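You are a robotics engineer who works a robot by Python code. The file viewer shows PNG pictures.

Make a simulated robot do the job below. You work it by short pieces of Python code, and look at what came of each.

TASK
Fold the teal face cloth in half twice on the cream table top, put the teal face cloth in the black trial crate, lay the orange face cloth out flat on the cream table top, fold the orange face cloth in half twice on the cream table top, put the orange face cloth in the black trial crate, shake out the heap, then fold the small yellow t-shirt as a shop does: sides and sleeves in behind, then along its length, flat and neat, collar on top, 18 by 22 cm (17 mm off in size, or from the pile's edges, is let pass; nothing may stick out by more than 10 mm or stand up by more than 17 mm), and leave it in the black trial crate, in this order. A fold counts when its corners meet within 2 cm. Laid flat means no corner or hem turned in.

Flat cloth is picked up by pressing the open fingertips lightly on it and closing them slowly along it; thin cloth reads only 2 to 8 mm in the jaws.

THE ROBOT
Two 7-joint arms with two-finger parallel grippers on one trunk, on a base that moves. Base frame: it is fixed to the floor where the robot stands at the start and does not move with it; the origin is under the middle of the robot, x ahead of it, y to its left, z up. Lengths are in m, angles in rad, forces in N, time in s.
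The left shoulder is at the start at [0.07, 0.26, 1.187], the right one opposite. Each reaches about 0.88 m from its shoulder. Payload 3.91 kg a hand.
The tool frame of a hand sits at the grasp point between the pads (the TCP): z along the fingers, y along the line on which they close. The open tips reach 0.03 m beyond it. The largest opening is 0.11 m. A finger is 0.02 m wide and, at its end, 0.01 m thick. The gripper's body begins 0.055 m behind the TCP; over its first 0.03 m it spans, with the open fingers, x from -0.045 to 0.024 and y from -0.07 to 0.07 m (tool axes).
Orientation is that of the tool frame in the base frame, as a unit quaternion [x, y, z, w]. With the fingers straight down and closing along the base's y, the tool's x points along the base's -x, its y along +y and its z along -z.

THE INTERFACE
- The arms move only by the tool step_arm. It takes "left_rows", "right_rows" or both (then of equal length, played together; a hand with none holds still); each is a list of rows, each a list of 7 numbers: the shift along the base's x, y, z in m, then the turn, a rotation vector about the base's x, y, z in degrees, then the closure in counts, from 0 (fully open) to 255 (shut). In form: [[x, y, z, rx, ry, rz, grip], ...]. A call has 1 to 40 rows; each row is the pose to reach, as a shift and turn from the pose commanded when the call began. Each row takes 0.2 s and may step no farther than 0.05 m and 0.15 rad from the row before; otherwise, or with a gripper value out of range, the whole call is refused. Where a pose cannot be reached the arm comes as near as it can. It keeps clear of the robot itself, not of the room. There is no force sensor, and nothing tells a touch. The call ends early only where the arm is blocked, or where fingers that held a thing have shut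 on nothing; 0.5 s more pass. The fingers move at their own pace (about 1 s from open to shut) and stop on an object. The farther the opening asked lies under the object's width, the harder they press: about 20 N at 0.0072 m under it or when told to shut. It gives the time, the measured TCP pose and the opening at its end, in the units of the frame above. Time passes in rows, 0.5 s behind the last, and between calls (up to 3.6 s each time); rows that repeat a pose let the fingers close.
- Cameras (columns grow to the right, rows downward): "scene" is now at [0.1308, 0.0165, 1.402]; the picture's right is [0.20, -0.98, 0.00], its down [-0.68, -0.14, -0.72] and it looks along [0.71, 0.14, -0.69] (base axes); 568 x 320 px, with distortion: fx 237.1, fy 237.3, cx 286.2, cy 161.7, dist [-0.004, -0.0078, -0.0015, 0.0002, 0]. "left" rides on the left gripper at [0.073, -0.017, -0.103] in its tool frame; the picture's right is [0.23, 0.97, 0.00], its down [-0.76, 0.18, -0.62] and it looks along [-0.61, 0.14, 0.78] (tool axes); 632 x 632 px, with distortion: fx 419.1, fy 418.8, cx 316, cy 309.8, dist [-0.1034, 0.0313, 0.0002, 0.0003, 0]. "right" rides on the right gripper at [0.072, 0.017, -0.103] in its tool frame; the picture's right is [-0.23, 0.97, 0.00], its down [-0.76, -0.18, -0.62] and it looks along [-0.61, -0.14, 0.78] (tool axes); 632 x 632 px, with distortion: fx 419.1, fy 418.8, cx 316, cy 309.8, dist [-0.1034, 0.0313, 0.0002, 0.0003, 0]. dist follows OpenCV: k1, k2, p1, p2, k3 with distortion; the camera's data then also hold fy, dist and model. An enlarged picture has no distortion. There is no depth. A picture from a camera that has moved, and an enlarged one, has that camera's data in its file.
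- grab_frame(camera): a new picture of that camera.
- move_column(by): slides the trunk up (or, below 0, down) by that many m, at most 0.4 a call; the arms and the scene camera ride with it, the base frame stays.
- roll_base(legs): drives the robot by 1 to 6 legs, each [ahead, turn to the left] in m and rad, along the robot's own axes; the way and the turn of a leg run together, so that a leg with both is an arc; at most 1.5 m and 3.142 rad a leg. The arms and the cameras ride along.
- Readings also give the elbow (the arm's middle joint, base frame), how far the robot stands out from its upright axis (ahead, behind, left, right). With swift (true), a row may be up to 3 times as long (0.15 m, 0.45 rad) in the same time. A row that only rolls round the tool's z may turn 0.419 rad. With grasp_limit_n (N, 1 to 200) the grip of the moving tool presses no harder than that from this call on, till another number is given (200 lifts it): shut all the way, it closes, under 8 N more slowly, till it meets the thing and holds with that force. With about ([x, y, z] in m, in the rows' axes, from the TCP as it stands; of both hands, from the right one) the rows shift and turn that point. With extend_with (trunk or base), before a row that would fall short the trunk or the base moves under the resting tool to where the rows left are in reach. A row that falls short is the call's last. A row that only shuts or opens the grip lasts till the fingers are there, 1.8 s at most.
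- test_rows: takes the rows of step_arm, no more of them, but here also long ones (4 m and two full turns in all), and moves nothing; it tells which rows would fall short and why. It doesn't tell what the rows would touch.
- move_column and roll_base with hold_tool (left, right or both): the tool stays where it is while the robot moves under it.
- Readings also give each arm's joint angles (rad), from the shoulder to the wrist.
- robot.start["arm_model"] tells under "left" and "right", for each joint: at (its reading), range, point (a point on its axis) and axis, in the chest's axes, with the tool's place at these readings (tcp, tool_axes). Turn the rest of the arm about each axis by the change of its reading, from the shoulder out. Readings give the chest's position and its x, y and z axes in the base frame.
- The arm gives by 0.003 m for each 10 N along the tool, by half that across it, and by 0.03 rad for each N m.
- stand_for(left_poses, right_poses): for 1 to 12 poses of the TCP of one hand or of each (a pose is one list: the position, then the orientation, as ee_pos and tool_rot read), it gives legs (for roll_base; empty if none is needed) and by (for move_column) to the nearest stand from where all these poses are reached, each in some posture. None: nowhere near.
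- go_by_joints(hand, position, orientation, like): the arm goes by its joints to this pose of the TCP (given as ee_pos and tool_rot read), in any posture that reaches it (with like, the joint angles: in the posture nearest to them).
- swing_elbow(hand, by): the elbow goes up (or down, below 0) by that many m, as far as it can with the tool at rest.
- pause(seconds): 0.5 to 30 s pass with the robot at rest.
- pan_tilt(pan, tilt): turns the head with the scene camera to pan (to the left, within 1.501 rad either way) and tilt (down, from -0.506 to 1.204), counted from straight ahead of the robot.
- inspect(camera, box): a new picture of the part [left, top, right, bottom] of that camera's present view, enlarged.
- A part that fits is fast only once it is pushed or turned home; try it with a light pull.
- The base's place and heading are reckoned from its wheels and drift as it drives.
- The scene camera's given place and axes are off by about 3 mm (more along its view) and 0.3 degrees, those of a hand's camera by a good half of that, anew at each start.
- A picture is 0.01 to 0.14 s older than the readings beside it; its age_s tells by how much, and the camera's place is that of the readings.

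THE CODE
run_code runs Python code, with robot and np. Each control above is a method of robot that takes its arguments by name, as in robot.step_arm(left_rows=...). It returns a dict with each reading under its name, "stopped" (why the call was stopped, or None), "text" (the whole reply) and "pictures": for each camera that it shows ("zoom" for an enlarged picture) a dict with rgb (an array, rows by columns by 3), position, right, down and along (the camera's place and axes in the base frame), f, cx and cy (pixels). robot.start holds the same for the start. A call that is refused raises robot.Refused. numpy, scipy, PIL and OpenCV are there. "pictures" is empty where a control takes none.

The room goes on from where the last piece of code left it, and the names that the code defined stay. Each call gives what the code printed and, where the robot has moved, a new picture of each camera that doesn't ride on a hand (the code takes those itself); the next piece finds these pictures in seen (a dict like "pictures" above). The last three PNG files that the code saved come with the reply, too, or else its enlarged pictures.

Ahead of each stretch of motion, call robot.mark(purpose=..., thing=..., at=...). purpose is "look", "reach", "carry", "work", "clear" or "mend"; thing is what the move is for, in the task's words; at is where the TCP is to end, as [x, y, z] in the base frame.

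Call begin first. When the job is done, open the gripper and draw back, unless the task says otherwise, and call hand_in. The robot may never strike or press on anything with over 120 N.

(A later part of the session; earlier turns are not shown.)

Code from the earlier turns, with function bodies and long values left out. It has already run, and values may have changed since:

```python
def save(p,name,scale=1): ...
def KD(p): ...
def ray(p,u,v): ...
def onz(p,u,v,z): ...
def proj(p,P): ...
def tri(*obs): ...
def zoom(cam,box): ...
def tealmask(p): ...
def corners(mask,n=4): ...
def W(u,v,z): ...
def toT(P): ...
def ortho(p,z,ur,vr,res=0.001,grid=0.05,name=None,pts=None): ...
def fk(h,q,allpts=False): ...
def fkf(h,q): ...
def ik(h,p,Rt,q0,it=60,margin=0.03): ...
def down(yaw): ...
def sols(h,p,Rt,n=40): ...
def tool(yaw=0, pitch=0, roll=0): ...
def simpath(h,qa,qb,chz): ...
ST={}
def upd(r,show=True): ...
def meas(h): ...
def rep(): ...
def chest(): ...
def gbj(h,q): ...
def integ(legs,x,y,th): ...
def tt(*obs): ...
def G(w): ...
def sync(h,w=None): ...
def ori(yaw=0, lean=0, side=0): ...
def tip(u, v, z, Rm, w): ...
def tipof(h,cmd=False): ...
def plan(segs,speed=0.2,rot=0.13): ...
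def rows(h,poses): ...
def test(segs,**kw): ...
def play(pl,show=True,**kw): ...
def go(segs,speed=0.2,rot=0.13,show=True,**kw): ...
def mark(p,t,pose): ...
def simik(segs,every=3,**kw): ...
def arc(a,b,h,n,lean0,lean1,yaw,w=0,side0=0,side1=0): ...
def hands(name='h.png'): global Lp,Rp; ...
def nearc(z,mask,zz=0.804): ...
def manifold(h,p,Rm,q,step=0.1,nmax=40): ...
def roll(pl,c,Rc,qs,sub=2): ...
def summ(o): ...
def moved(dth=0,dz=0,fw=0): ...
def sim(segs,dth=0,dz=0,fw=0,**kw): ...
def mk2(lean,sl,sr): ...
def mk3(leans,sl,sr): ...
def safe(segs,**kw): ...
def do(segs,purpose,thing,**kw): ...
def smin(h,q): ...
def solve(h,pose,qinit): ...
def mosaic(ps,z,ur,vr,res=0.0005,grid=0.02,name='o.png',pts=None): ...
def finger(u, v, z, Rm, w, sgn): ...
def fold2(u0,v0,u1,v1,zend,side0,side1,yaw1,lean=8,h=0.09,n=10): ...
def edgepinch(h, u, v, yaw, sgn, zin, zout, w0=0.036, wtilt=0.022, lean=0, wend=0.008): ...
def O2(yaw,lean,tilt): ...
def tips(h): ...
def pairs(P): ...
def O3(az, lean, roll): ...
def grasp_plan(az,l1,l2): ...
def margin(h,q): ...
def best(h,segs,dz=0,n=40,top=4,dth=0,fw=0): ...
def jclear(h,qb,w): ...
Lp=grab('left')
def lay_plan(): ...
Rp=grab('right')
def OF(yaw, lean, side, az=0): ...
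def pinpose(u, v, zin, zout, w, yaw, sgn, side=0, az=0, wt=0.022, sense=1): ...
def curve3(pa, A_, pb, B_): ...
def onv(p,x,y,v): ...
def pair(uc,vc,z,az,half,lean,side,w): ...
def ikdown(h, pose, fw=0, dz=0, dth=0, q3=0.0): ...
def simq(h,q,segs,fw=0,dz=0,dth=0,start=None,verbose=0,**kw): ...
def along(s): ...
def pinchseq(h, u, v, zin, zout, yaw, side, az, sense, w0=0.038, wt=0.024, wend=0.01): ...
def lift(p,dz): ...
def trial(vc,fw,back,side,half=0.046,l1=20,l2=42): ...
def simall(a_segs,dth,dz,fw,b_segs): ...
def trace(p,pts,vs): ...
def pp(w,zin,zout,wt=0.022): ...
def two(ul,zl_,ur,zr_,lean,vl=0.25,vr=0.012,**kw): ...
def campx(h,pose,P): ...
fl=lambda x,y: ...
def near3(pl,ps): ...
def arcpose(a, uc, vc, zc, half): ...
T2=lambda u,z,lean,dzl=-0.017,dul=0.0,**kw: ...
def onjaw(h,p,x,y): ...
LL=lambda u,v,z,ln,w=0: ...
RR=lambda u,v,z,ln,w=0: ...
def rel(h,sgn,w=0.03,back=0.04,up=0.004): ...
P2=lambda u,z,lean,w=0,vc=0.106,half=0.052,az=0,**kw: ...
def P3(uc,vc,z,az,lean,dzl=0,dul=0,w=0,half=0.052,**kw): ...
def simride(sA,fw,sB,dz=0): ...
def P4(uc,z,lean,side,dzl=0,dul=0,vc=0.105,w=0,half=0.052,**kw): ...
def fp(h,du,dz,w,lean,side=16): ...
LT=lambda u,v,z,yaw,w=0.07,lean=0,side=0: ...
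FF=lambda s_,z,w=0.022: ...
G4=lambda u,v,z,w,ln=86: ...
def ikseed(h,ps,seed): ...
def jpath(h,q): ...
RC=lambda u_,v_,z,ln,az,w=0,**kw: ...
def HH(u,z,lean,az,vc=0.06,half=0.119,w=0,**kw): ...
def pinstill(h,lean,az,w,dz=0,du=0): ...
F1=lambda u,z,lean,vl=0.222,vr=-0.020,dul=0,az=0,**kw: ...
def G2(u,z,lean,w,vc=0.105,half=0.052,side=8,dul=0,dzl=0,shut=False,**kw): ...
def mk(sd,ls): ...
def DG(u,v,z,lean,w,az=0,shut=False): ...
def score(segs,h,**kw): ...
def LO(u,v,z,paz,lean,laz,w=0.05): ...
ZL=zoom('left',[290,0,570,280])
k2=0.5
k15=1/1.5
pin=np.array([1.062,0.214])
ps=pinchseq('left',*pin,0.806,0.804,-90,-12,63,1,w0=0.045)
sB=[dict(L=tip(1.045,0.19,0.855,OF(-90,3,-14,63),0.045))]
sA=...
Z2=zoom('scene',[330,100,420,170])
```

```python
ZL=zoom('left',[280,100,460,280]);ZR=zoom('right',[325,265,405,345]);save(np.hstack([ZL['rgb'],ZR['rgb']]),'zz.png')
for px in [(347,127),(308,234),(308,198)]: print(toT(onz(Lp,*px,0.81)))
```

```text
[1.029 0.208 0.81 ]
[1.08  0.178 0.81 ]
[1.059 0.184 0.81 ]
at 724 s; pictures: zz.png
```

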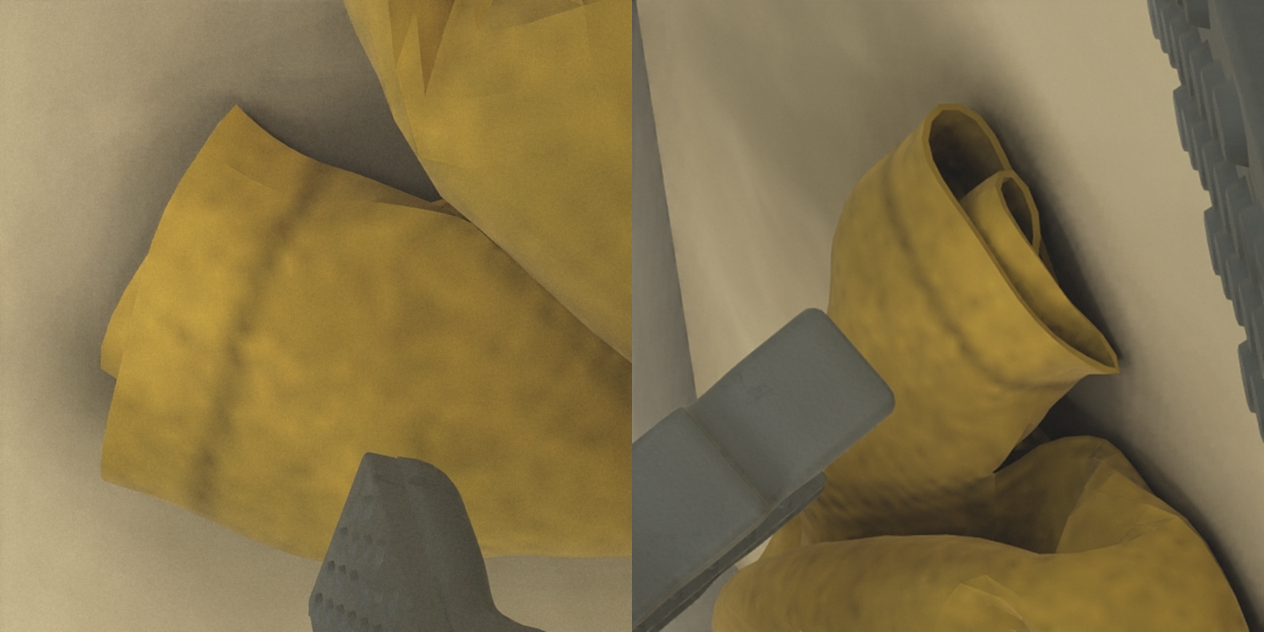

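```python
pin=np.array([1.070,0.215])
ps=pinchseq('left',*pin,0.8058,0.8034,-90,-12,60,1,w0=0.045)
segs=[dict(L=lift(ps[0],0.025),v=0.12),dict(L=ps[0],v=0.06)]+[dict(L=p,n=1) for p in ps[1:-1]]+[dict(L=ps[-1],n=3)]
do(segs,'reach','small yellow t-shirt')
ZL=zoom('left',[220,100,440,320]);ZR=zoom('right',[320,255,410,345]);save(np.hstack([ZL['rgb'],ZR['rgb']]),'zz.png')
```

```text
l q2min -0.19 elb v 0.286..0.292 q5 0.02..0.04 q6 -1.47..-1.30 q7 -0.29..-0.27 emax 0.0003 end [ 0.874 -0.174 -0.19   0.638  0.026 -1.295 -0.291]
13 rows: every row is in reach
l tcpT [1.0616, 0.2109, 0.8363] w 0.0047 elbT [0.721 0.292 1.068] q [0.883, -0.176, -0.19, 0.625, 0.024, -1.293, -0.284]
r tcpT [0.8213, -0.1466, 0.9632] w 0.0496 elbT [ 0.472 -0.435  1.034] q [0.183, 0.901, -0.911, 2.3, 0.428, -0.855, -0.93]
t 727.6 base [0.3118, 0.1756, 0.187] chest [0.3137, 0.174, 1.2801] out [0.75, 0.28, 0.33, 0.62]
l tip [1.0684, 0.2104, 0.8071] err [ 0.9 -0.3  1.8]
at 728 s; pictures: scene, zz.png
```

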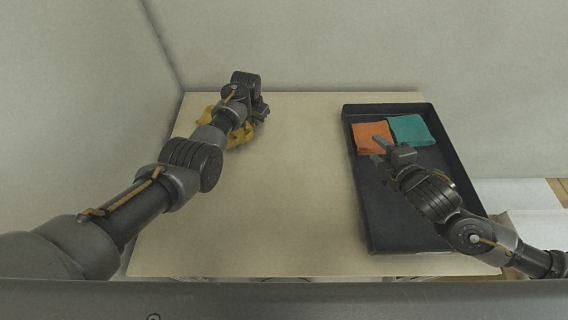

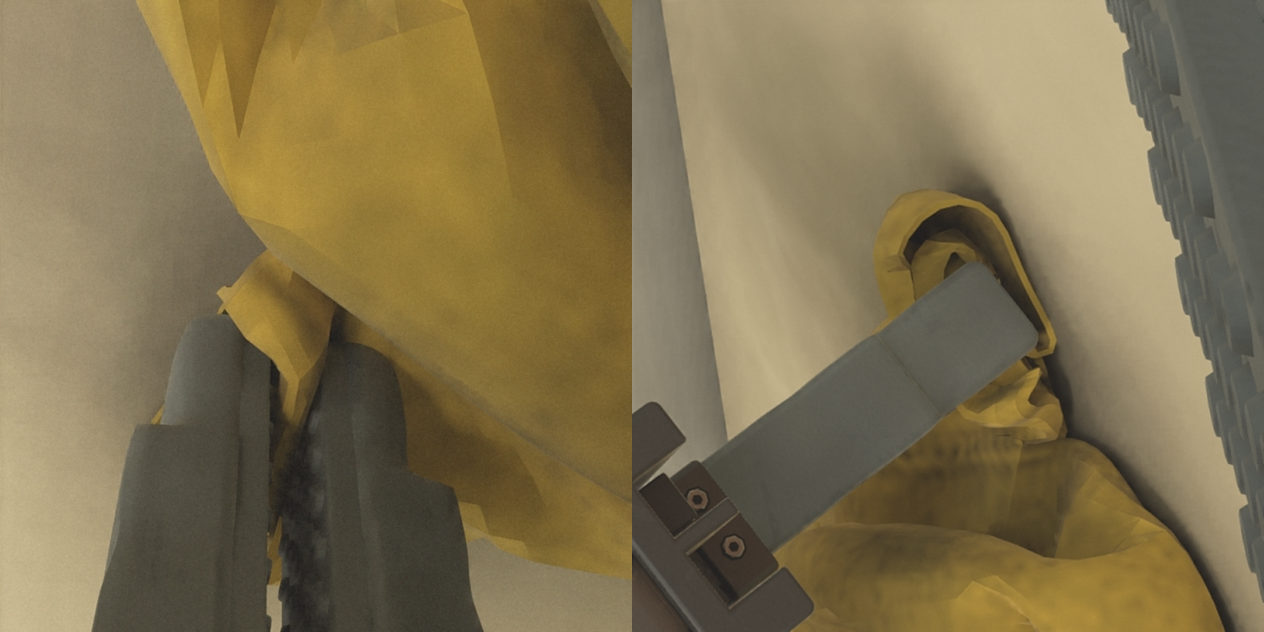

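```python
LC=lambda u_,v_,z,ln,az,w=0,side=0,**kw: dict(L=tip(u_,v_,z,OF(-90,ln,side,az),w),**kw)
sA=[LC(1.055,0.205,0.85,8,52,side=-22,v=0.12),LC(1.01,0.21,0.97,40,25,side=-20),LC(0.95,0.22,1.10,65,0)]
sB=[dict(LC(0.89,0.21,1.40,88,-10),R=tip(0.76,-0.08,1.10,OF(90,70,0,25),0.05))]
o=simride(sA,0,sB,dz=0.14)
```

```text
l q2min -0.15 elb v 0.300..0.478 q5 -0.34..-0.02 q6 -1.70..-1.37 q7 -0.54..-0.32 emax 0.0002 end [ 0.783  0.369 -0.852  2.184 -0.337 -1.696 -0.323]
fw 0 dz 0.14
   l q2min 0.39 elb v 0.486..0.547 q5 -0.42..-0.10 q6 -1.73..-1.71 q7 -0.29..-0.02 emax 0.0038 end [ 1.425  0.587 -1.435  2.483 -0.1   -1.73  -0.024]
   r q2min 0.85 elb v -0.434..-0.422 q5 0.47..0.56 q6 -0.83..-0.70 q7 -1.27..-1.01 emax 0.0001 end [-0.05   0.852 -0.939  2.469  0.558 -0.698 -1.268]
at 728 s; pictures: none, as the robot has not moved
```

```python
sA=[LC(1.06,0.205,0.845,12,45,side=-24,v=0.12),LC(1.04,0.21,0.93,50,15,side=-12)]
sB=[LC(1.03,0.21,1.20,82,-5),dict(LC(1.0,0.21,1.40,100,-10),R=tip(0.82,-0.07,1.10,OF(90,70,0,25),0.05))]
o=simride(sA,0,sB,dz=0.14)
```

```text
l q2min -0.15 elb v 0.301..0.437 q5 -0.17..-0.01 q6 -1.34..-1.28 q7 -0.50..-0.35 emax 0.0003 end [ 0.679  0.257 -0.864  1.607 -0.006 -1.276 -0.5  ]
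fw 0 dz 0.14
   l q2min 0.34 elb v 0.466..0.501 q5 0.14..1.44 q6 -1.26..-1.05 q7 -1.38..-0.47 emax 0.0003 end [ 1.277  0.444 -1.666  2.075  1.435 -1.048 -1.378]
   r q2min 0.83 elb v -0.436..-0.417 q5 0.40..0.43 q6 -0.86..-0.76 q7 -1.05..-0.93 emax 0.0003 end [ 0.169  0.831 -0.963  2.342  0.395 -0.756 -1.046]
at 728 s; pictures: none, as the robot has not moved
```

```python
for az1,sd1,az2 in [(0,-8,0),(-20,0,-10),(10,0,10),(0,0,15)]:
    print(az1,sd1,az2)
    sA=[LC(1.055,0.205,0.84,18,az1+10,side=sd1,v=0.12),LC(1.04,0.21,0.93,50,az1)]
    sB=[LC(1.04,0.21,1.20,82,az2),LC(1.03,0.21,1.40,100,az2)]
    o=simride(sA,0,sB,dz=0.14)
```

```text
0 -8 0
   l q2min -0.16 elb v 0.297..0.441 q5 -0.45..-0.04 q6 -1.39..-1.29 q7 -0.73..-0.35 emax 0.0002 end [ 0.707  0.266 -0.866  1.599 -0.139 -1.294 -0.535]
fw 0 dz 0.14
   l q2min 0.19 elb v 0.418..0.495 q5 0.03..1.31 q6 -1.62..-1.28 q7 -0.48..0.38 emax 0.0003 end [ 2.053  0.2   -2.536  1.973  0.553 -1.621  0.383]
-20 0 -10
   l q2min -0.16 elb v 0.296..0.403 q5 -0.68..-0.03 q6 -1.37..-1.10 q7 -0.88..-0.35 emax 0.0001 end [ 0.534  0.129 -0.328  1.595 -0.598 -1.097 -0.884]
fw 0 dz 0.14
   l q2min 0.18 elb v 0.421..0.448 q5 -0.40..0.62 q6 -1.06..-0.82 q7 -1.48..-0.92 emax 0.0003 end [ 0.735  0.213 -0.745  2.005  0.617 -0.876 -1.484]
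10 0 10
   l q2min -0.16 elb v 0.295..0.433 q5 -0.24..-0.02 q6 -1.47..-1.33 q7 -0.58..-0.33 emax 0.0002 end [ 0.807  0.255 -1.039  1.548 -0.068 -1.421 -0.334]
fw 0 dz 0.14
   l q2min 0.26 elb v 0.435..0.467 q5 0.03..0.34 q6 -1.78..-1.44 q7 -0.24..0.30 emax 0.0002 end [ 1.882  0.26  -2.212  1.912  0.292 -1.781  0.298]
0 0 15
   l q2min -0.16 elb v 0.295..0.442 q5 -0.37..-0.03 q6 -1.44..-1.29 q7 -0.68..-0.34 emax 0.0003 end [ 0.714  0.271 -0.87   1.599 -0.168 -1.293 -0.503]
fw 0 dz 0.14
   l q2min 0.20 elb v 0.413..0.473 q5 0.05..0.55 q6 -1.87..-1.34 q7 -0.42..0.14 emax 0.0002 end [ 1.877  0.198 -2.255  1.858  0.49  -1.87   0.137]
at 728 s; pictures: none, as the robot has not moved
```

```python
sA=[LC(1.055,0.205,0.84,18,-12,v=0.12),LC(1.04,0.21,0.93,50,-22)]
sB=[LC(1.04,0.21,1.20,82,-14),dict(LC(1.03,0.21,1.40,100,-14),R=tip(0.82,-0.07,1.10,OF(90,70,0,25),0.05))]
if do(sA,'work','heap'):
    robot.mark(purpose='work',thing='heap',at=W(1.02,0.21,1.09).tolist())
    upd(robot.move_column(by=0.14));sync('left');sync('right')
    do(sB,'work','heap')
hands()
Z2=zoom('scene',[130,0,370,200]); save(Z2,'z2.png',1.8)
```

```text
l q2min -0.16 elb v 0.296..0.397 q5 -0.72..-0.04 q6 -1.36..-1.09 q7 -0.91..-0.35 emax 0.0001 end [ 0.529  0.108 -0.272  1.584 -0.657 -1.085 -0.914]
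15 rows: every row is in reach
l tcpT [1.0191, 0.2185, 0.9486] w 0.004 elbT [0.631 0.397 0.97 ] q [0.525, 0.106, -0.272, 1.583, -0.649, -1.08, -0.918]
r tcpT [0.8217, -0.1464, 0.963] w 0.0496 elbT [ 0.472 -0.435  1.034] q [0.182, 0.899, -0.911, 2.297, 0.429, -0.852, -0.932]
t 731.1 base [0.3118, 0.1756, 0.187] chest [0.3142, 0.1744, 1.2812] out [0.71, 0.28, 0.36, 0.62]
l tip [1.0404, 0.2099, 0.9293] err [ 0.4 -0.1 -0.7]
l tcpT [1.0195, 0.2185, 1.0874] w 0.004 elbT [0.631 0.397 1.109] q [0.527, 0.108, -0.272, 1.583, -0.653, -1.082, -0.915]
r tcpT [0.8224, -0.1468, 1.1024] w 0.0496 elbT [ 0.472 -0.435  1.173] q [0.182, 0.899, -0.906, 2.297, 0.424, -0.853, -0.929]
t 733.5 base [0.3118, 0.1756, 0.187] chest [0.3148, 0.1744, 1.4202] out [0.71, 0.28, 0.36, 0.62]
   l q2min 0.15 elb v 0.410..0.432 q5 -0.49..0.30 q6 -1.04..-0.78 q7 -1.38..-0.95 emax 0.0002 end [ 0.655  0.164 -0.546  2.022  0.3   -0.852 -1.381]
   r q2min 0.83 elb v -0.435..-0.416 q5 0.39..0.42 q6 -0.85..-0.76 q7 -1.05..-0.93 emax 0.0003 end [ 0.163  0.83  -0.958  2.345  0.395 -0.755 -1.05 ]
10 rows: every row is in reach
l tcpT [1.0018, 0.2174, 1.3955] w 0.0037 elbT [0.667 0.411 1.14 ] q [0.658, 0.166, -0.548, 2.019, 0.3, -0.852, -1.381]
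r tcpT [0.7935, -0.0813, 1.1109] w 0.0496 elbT [ 0.468 -0.414  1.151] q [0.157, 0.824, -0.948, 2.347, 0.387, -0.766, -1.051]
t 736.5 base [0.3117, 0.1756, 0.187] chest [0.3142, 0.1744, 1.4205] out [0.69, 0.28, 0.38, 0.6]
l tip [1.0305, 0.2103, 1.4008] err [0.5 0.3 0.8]
r tip [0.819, -0.0695, 1.1005] err [-1.   0.5  0.5]
at 738 s; pictures: scene, h.png, z2.png
```

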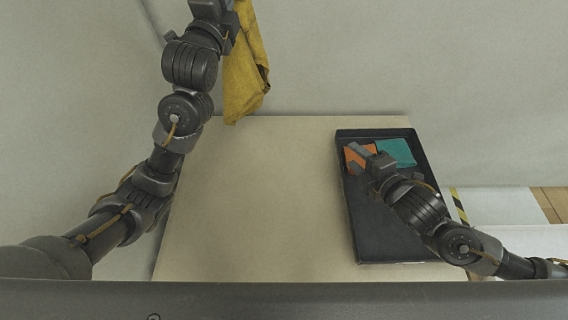

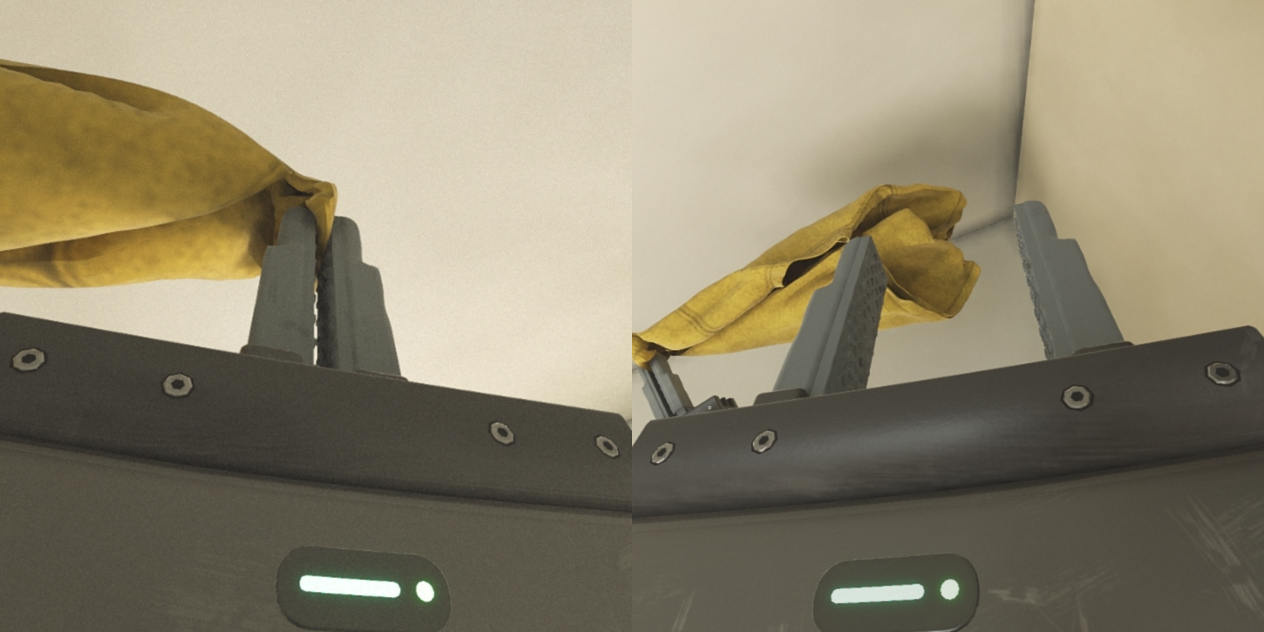

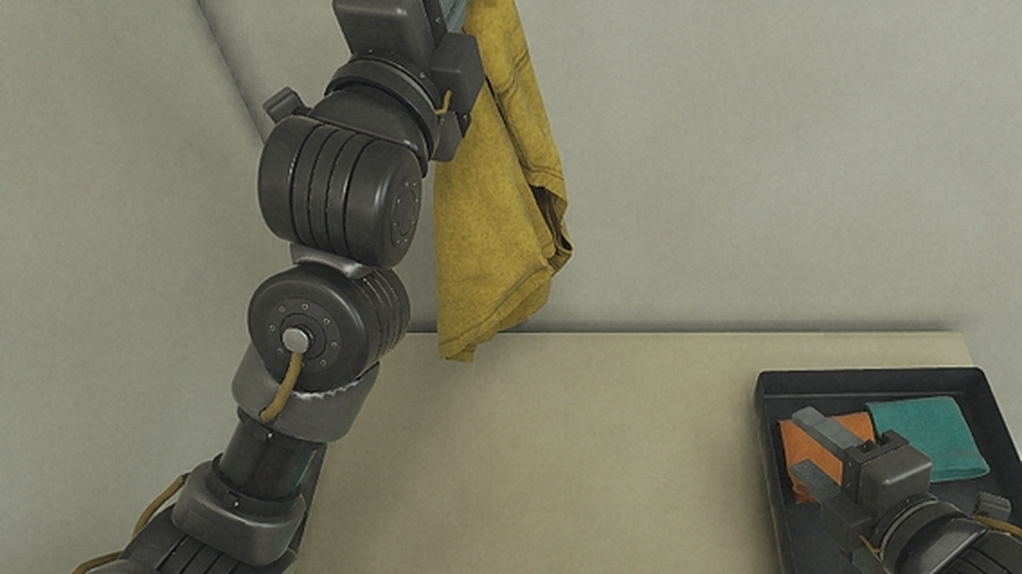

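```python
Z2=zoom('scene',[205,20,290,132]); save(Z2,'z2.png',2.2)
ZR=zoom('right',[130,140,370,380]);
im=np.rot90(ZR['rgb'],-1).copy();save(im,'zz.png',1.6)
ZR2=zoom('right',[0,190,200,390]);save(np.rot90(ZR2['rgb'],-1).copy(),'zr.png',1.2)
print(Z2['rgb'].shape)
```

```text
(319, 568, 3)
at 739 s; pictures: z2.png, zz.png, zr.png
```

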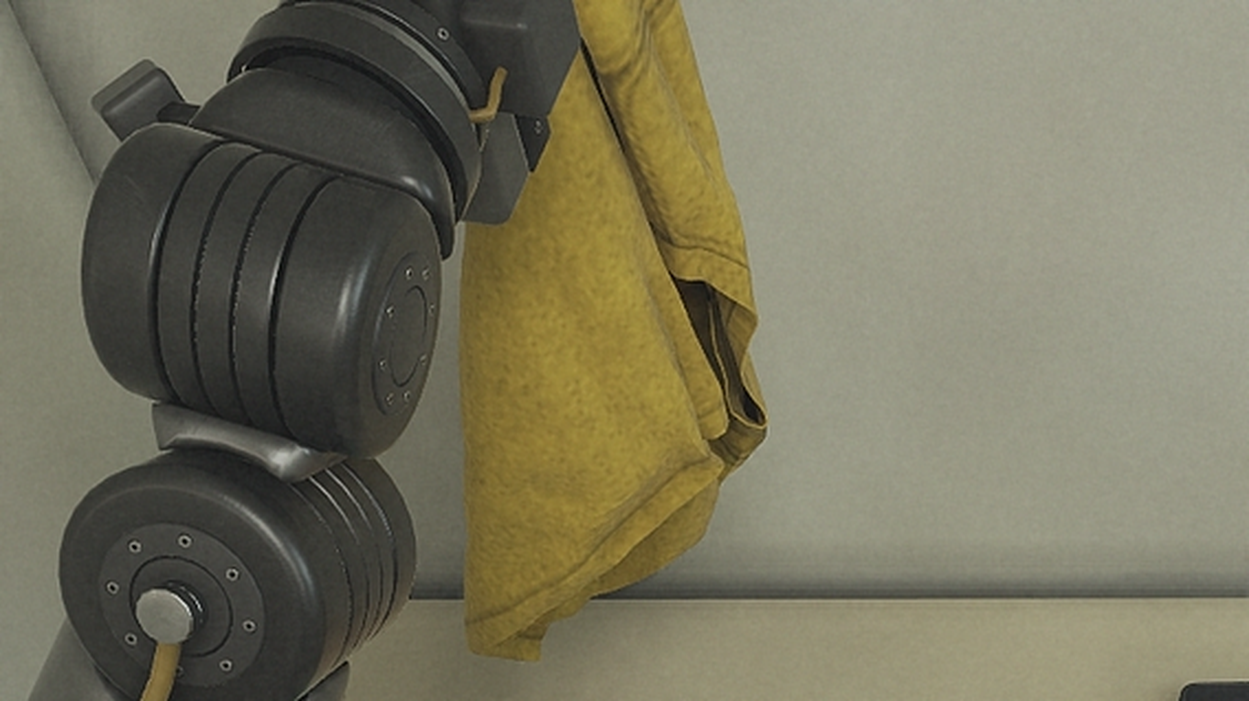

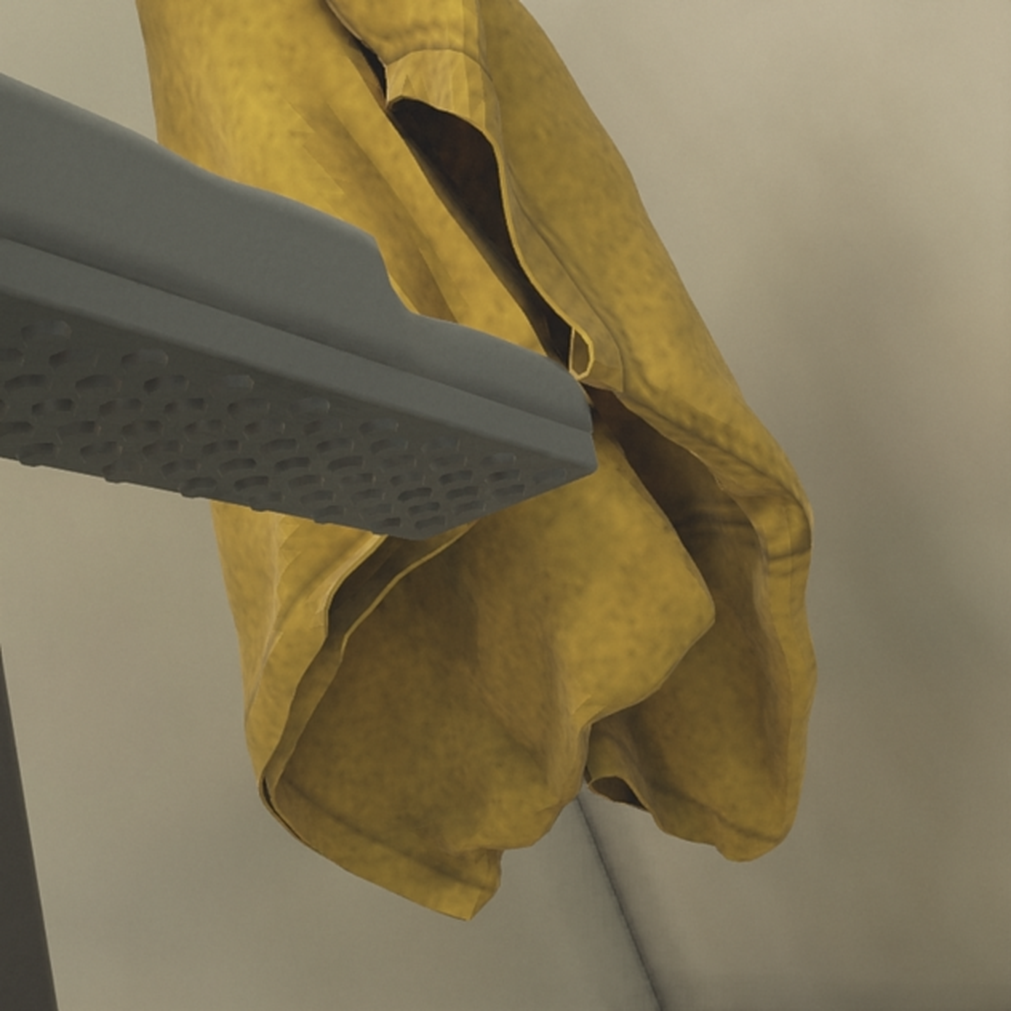

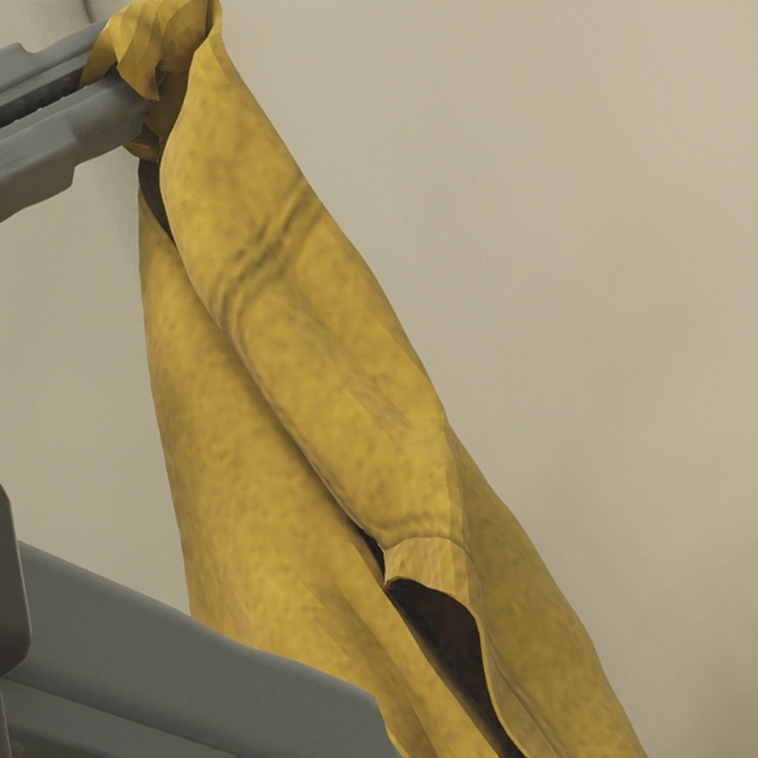

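```python
def unrot(xp,yp,s): return yp/s,631-xp/s
s22=1/2.2
for nm,a,b in [('low corner',(540,660),(470,918)),('hem bend',(468,650),(262,790)),('collar top',(678,279),(390,100)),('collar low',(755,428),(582,378))]:
    print(nm,tt((Z2,a[0]*s22,a[1]*s22),(ZR,*unrot(*b,1.6))))
Z3=zoom('scene',[245,70,285,110]); save(Z3,'z3.png',2.0)
print(toT(ZR['position']),toT(Z2['position']))
```

```text
low corner (array([1.018, 0.281, 0.991]), array([0.001, 0.001]))
hem bend (array([0.972, 0.3  , 1.056]), array([0.004, 0.004]))
collar top (array([1.029, 0.18 , 1.223]), array([0.002, 0.002]))
collar low (array([1.033, 0.153, 1.137]), array([0., 0.]))
[ 0.732 -0.191  1.131] [0.463 0.106 1.618]
at 739 s; pictures: z3.png
```

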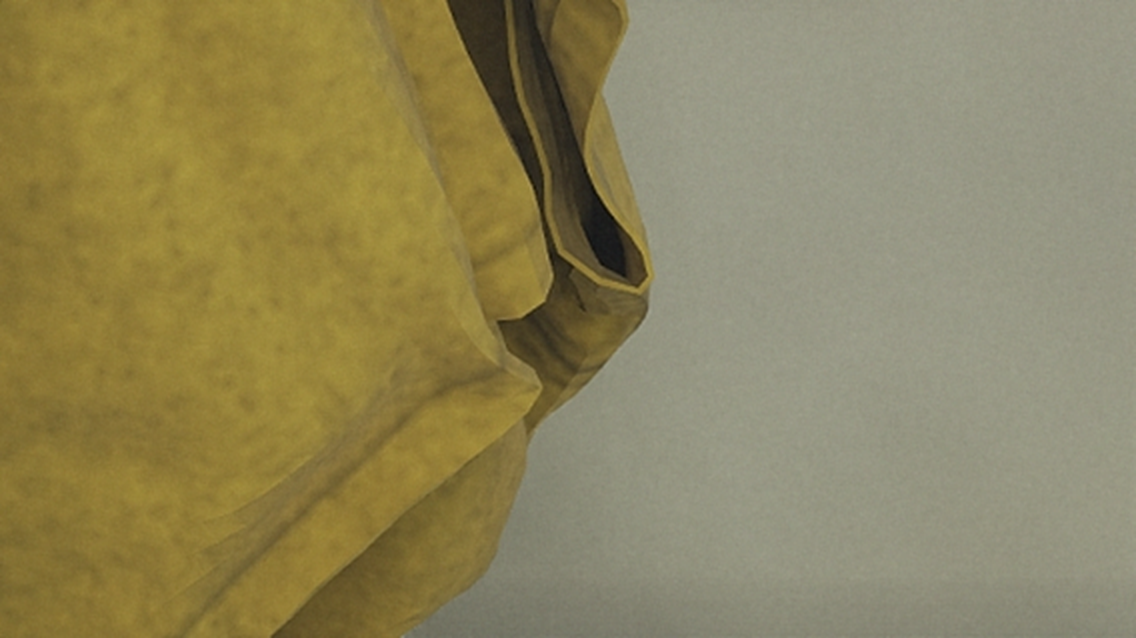

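```python
o_,d_=ray(Z3,545/2,300/2) if isinstance(ray(Z3,545/2,300/2),tuple) else (Z3['position'],ray(Z3,545/2,300/2))
for t_ in (0.68,0.71,0.74,0.77):
    P_=toT(np.array(o_)+t_*np.array(d_)/np.linalg.norm(d_));print(P_.round(3),np.linalg.norm(P_-tipof('left')).round(3))
segs=[dict(LC(0.95,0.10,1.39,98,-48),R=tip(0.80,-0.07,1.09,OF(0,88,0,45),0.04),v=0.1)]
print(safe(segs))
```

```text
[0.98  0.161 1.18 ] 0.232
[1.003 0.164 1.161] 0.246
[1.026 0.166 1.141] 0.263
[1.049 0.169 1.122] 0.282
   l q2min 0.19 elb v 0.419..0.478 q5 -0.41..0.22 q6 -0.85..-0.56 q7 -1.29..-0.58 emax 0.0001 end [ 0.764  0.351 -0.605  2.071 -0.407 -0.558 -0.584]
   r q2min 0.87 elb v -0.459..-0.428 q5 0.21..0.33 q6 -0.71..0.06 q7 -0.84..0.65 emax 0.0001 end [ 0.12   0.963 -0.973  2.08   0.29   0.06   0.653]
12 rows: every row is in reach
LEFT ELBOW NEAR WALL
False
at 739 s; pictures: scene
```

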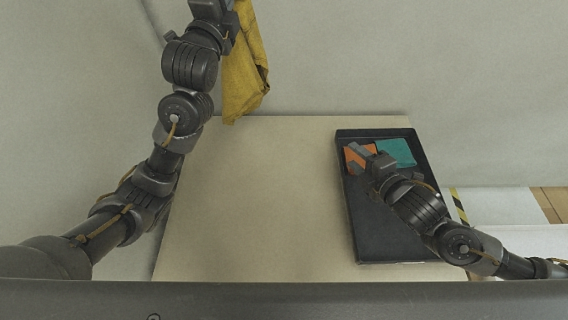

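```python
segs=[dict(LC(0.975,0.065,1.39,99,-44),R=tip(0.815,-0.07,1.13,OF(0,88,0,45),0.04),v=0.08)]
do(segs,'reach','heap')
hands()
Z2=zoom('scene',[240,10,360,150]); save(Z2,'z2.png',2.0)
```

```text
l q2min 0.17 elb v 0.414..0.427 q5 -0.28..0.24 q6 -0.85..-0.62 q7 -1.32..-0.78 emax 0.0001 end [ 0.756  0.205 -0.632  1.969 -0.282 -0.619 -0.783]
   r q2min 0.88 elb v -0.464..-0.428 q5 0.17..0.32 q6 -0.72..-0.03 q7 -0.83..0.72 emax 0.0001 end [ 0.199  1.004 -0.965  2.158  0.259 -0.031  0.719]
12 rows: every row is in reach
l tcpT [0.9541, 0.086, 1.3862] w 0.0037 elbT [0.692 0.424 1.167] q [0.759, 0.208, -0.634, 1.969, -0.283, -0.618, -0.778]
r tcpT [0.7929, -0.091, 1.132] w 0.0406 elbT [ 0.469 -0.46   1.205] q [0.204, 1.007, -0.97, 2.161, 0.26, -0.03, 0.723]
t 741.5 base [0.3118, 0.1756, 0.187] chest [0.3143, 0.1743, 1.4209] out [0.64, 0.28, 0.39, 0.64]
l tip [0.9754, 0.0654, 1.3909] err [0.4 0.4 0.9]
r tip [0.8141, -0.0698, 1.131] err [-0.9  0.2  1. ]
at 743 s; pictures: scene, h.png, z2.png
```

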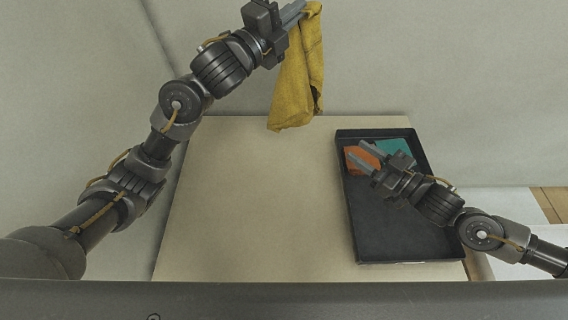

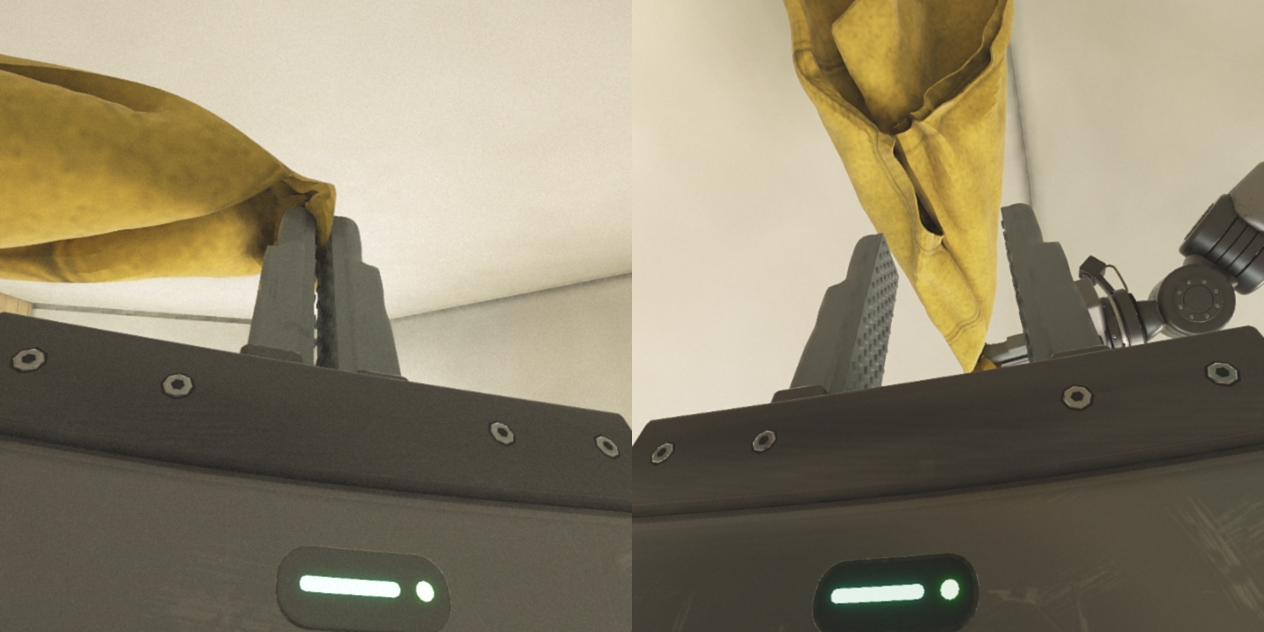

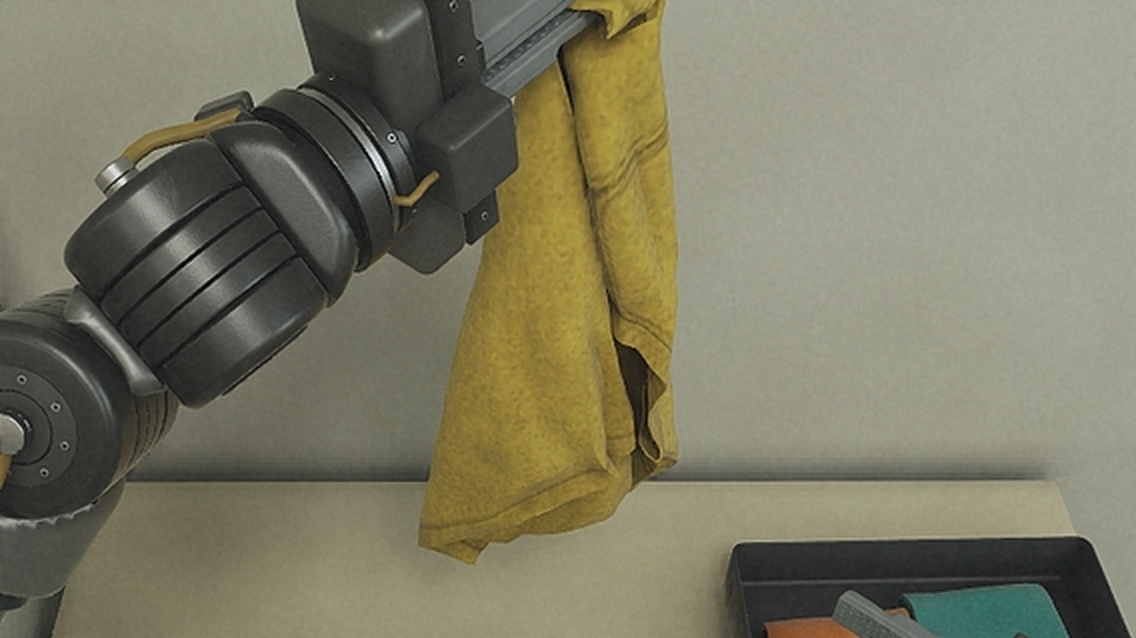

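```python
ZR=zoom('right',[190,50,340,200]);save(np.rot90(ZR['rgb'],2).copy(),'zz.png',1.6)
Z3=zoom('scene',[295,85,335,125]); save(Z3,'z3.png',2.0)
```

```text
at 746 s; pictures: zz.png, z3.png
```

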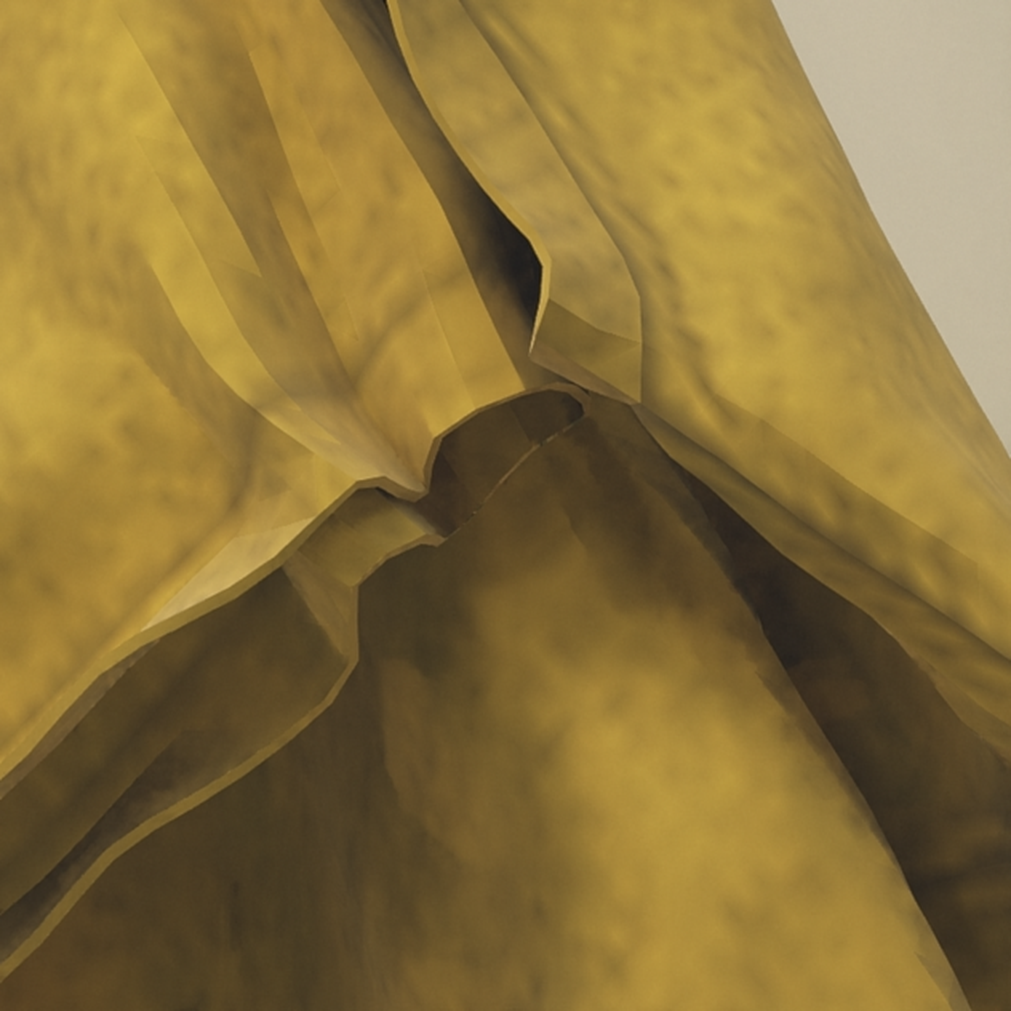

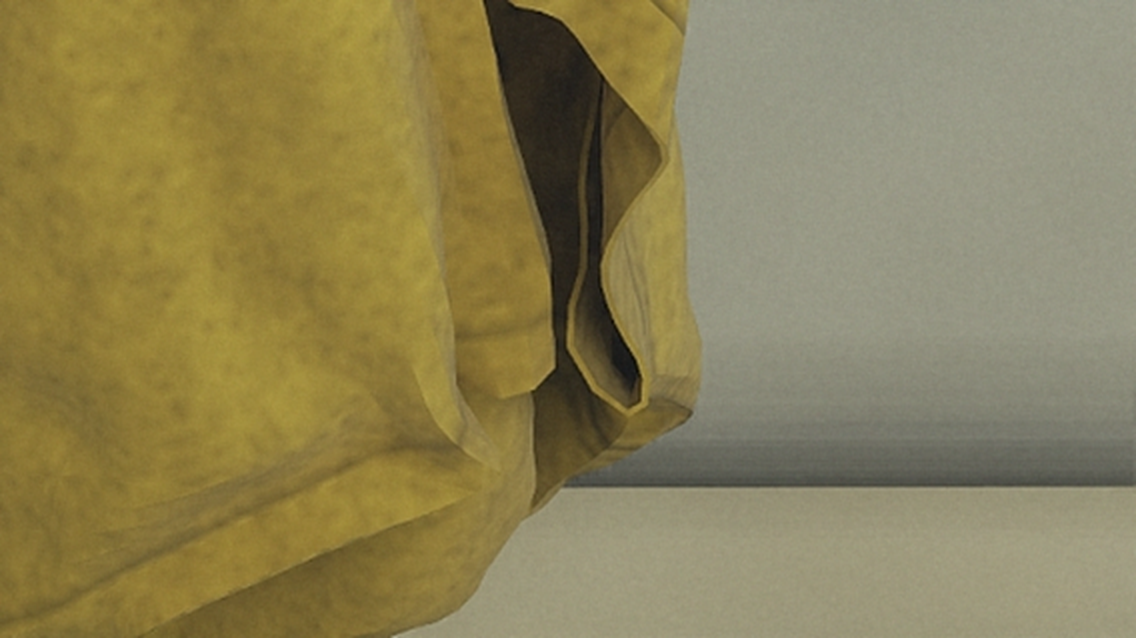

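```python
u2=lambda x,y,s=1.6:(631-x/s,631-y/s)
for nm,a,b in [('H1',(553,365),(587,405)),('H1b',(532,392),(475,412)),('H1c',(502,396),(436,445)),('front fold',(497,468),(375,480)),('collar low',(630,412),(532,355)),('collar mid',(603,260),(548,258))]:
    print(nm,tt((Z3,a[0]/2,a[1]/2),(ZR,*u2(*b))))
rep()
```

```text
H1 (array([0.966, 0.017, 1.123]), array([0.002, 0.002]))
H1b (array([0.956, 0.023, 1.126]), array([0.001, 0.001]))
H1c (array([0.956, 0.029, 1.125]), array([0., 0.]))
front fold (array([0.943, 0.029, 1.12 ]), array([0.001, 0.001]))
collar low (array([0.948, 0.007, 1.127]), array([0.001, 0.001]))
collar mid (array([0.969, 0.013, 1.142]), array([0.002, 0.002]))
l tcpT [0.9541, 0.086, 1.3862] w 0.0037 elbT [0.692 0.424 1.167] q [0.759, 0.208, -0.634, 1.969, -0.283, -0.618, -0.778]
r tcpT [0.7929, -0.091, 1.132] w 0.0406 elbT [ 0.469 -0.46   1.205] q [0.204, 1.007, -0.97, 2.161, 0.26, -0.03, 0.723]
t 741.5 base [0.3118, 0.1756, 0.187] chest [0.3143, 0.1743, 1.4209] out [0.64, 0.28, 0.39, 0.64]
at 746 s; pictures: none, as the robot has not moved
```

```python
segs=[dict(R=tip(0.905,-0.125,1.04,OF(0,80,0,58),0.04),v=0.15)]
do(segs,'reach','heap')
hands()
save(np.rot90(Rp['rgb'],2).copy(),'h.png',1.5)
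Z3=zoom('scene',[275,85,345,140]); save(Z3,'z3.png',2.0)
```

```text
r q2min 0.93 elb v -0.461..-0.441 q5 -0.12..0.19 q6 0.06..0.45 q7 0.78..0.85 emax 0.0000 end [ 0.515  0.926 -1.041  1.56  -0.119  0.455  0.833]
5 rows: every row is in reach
l tcpT [0.9526, 0.0859, 1.3862] w 0.0037 elbT [0.691 0.424 1.166] q [0.757, 0.208, -0.634, 1.97, -0.281, -0.62, -0.782]
r tcpT [0.8883, -0.1495, 1.0468] w 0.0406 elbT [ 0.542 -0.441  1.211] q [0.51, 0.925, -1.028, 1.562, -0.131, 0.457, 0.824]
t 747.4 base [0.3117, 0.1756, 0.187] chest [0.3135, 0.1742, 1.4209] out [0.64, 0.28, 0.39, 0.63]
r tip [0.9039, -0.1244, 1.0416] err [-1.1  0.6  1.6]
at 748 s; pictures: scene, h.png, z3.png
```

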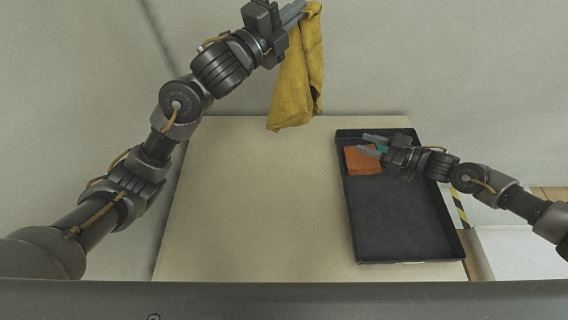

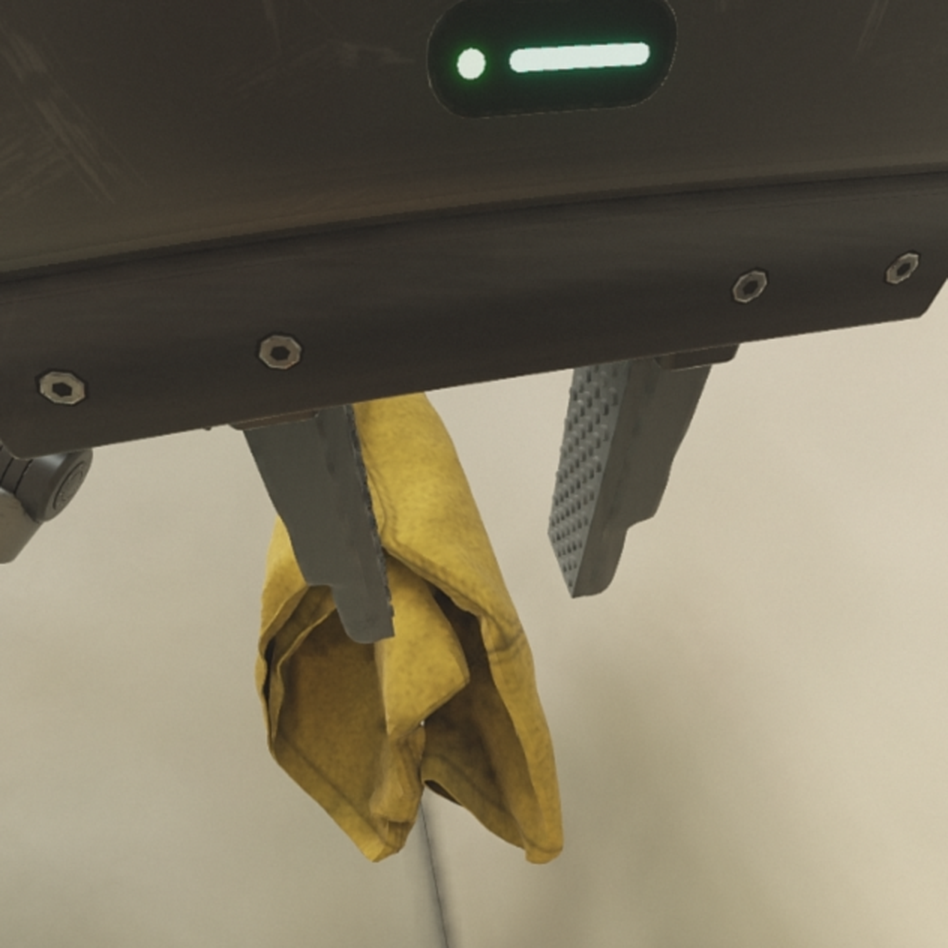

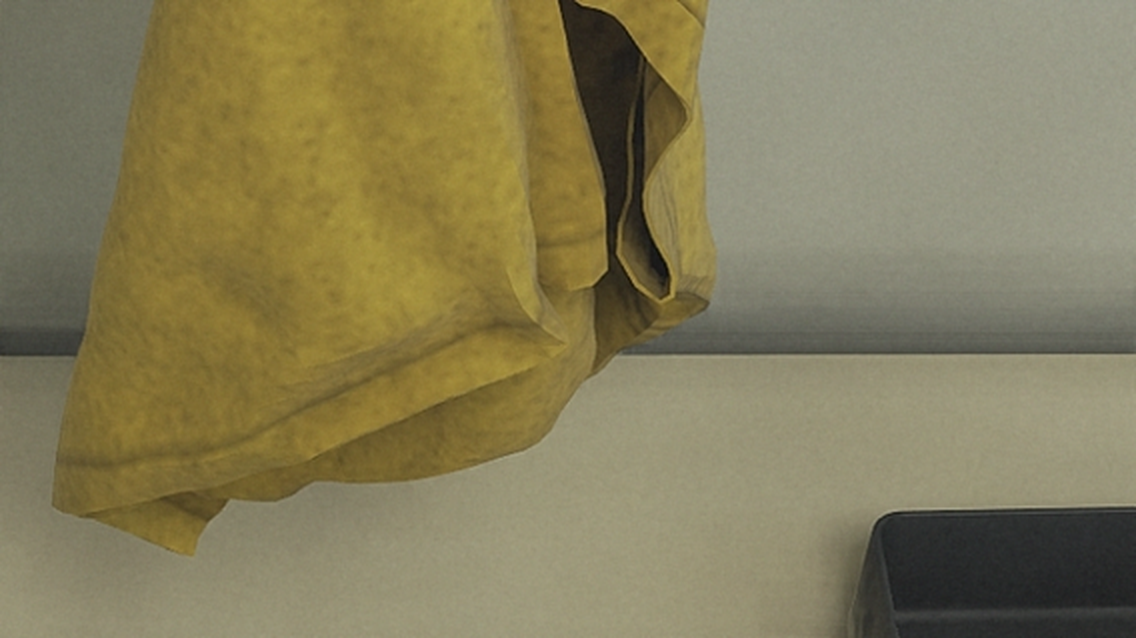

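```python
Rp1=dict(Rp);pm,Rm_=meas('right');Rprev=OF(0,88,0,45);pprev=W(0.7929,-0.091,1.132)
for key in ('right','down','along'): Rp1[key]=Rprev@Rm_.T@np.array(Rp[key])
Rp1['position']=pprev+Rprev@Rm_.T@(np.array(Rp['position'])-pm)
ZR=zoom('right',[230,40,420,290]);save(np.rot90(ZR['rgb'],2).copy(),'zz.png',1.6)
u3=lambda x,y:(631-x/1.5,631-y/1.5)
print('shoulder',tt((Rp,*u3(505,655)),(Rp1,166,54)),tt((Rp,*u3(505,650)),(Z3,708/2,295/2)))
print('collar seam',tt((Rp,*u3(388,548)),(Rp1,877-632,134)))
print('bulge',tt((Rp,*u3(468,680)),(Rp1,833-632,28)))
print(toT(Rp['position']))
```

```text
shoulder (array([ 1.016, -0.   ,  1.059]), array([0.001, 0.001])) (array([ 1.01 , -0.013,  1.061]), array([0.005, 0.005]))
collar seam (array([0.968, 0.011, 1.12 ]), array([0.001, 0.001]))
bulge (array([1.009, 0.028, 1.052]), array([0.002, 0.002]))
[ 0.816 -0.238  0.993]
at 748 s; pictures: zz.png
```

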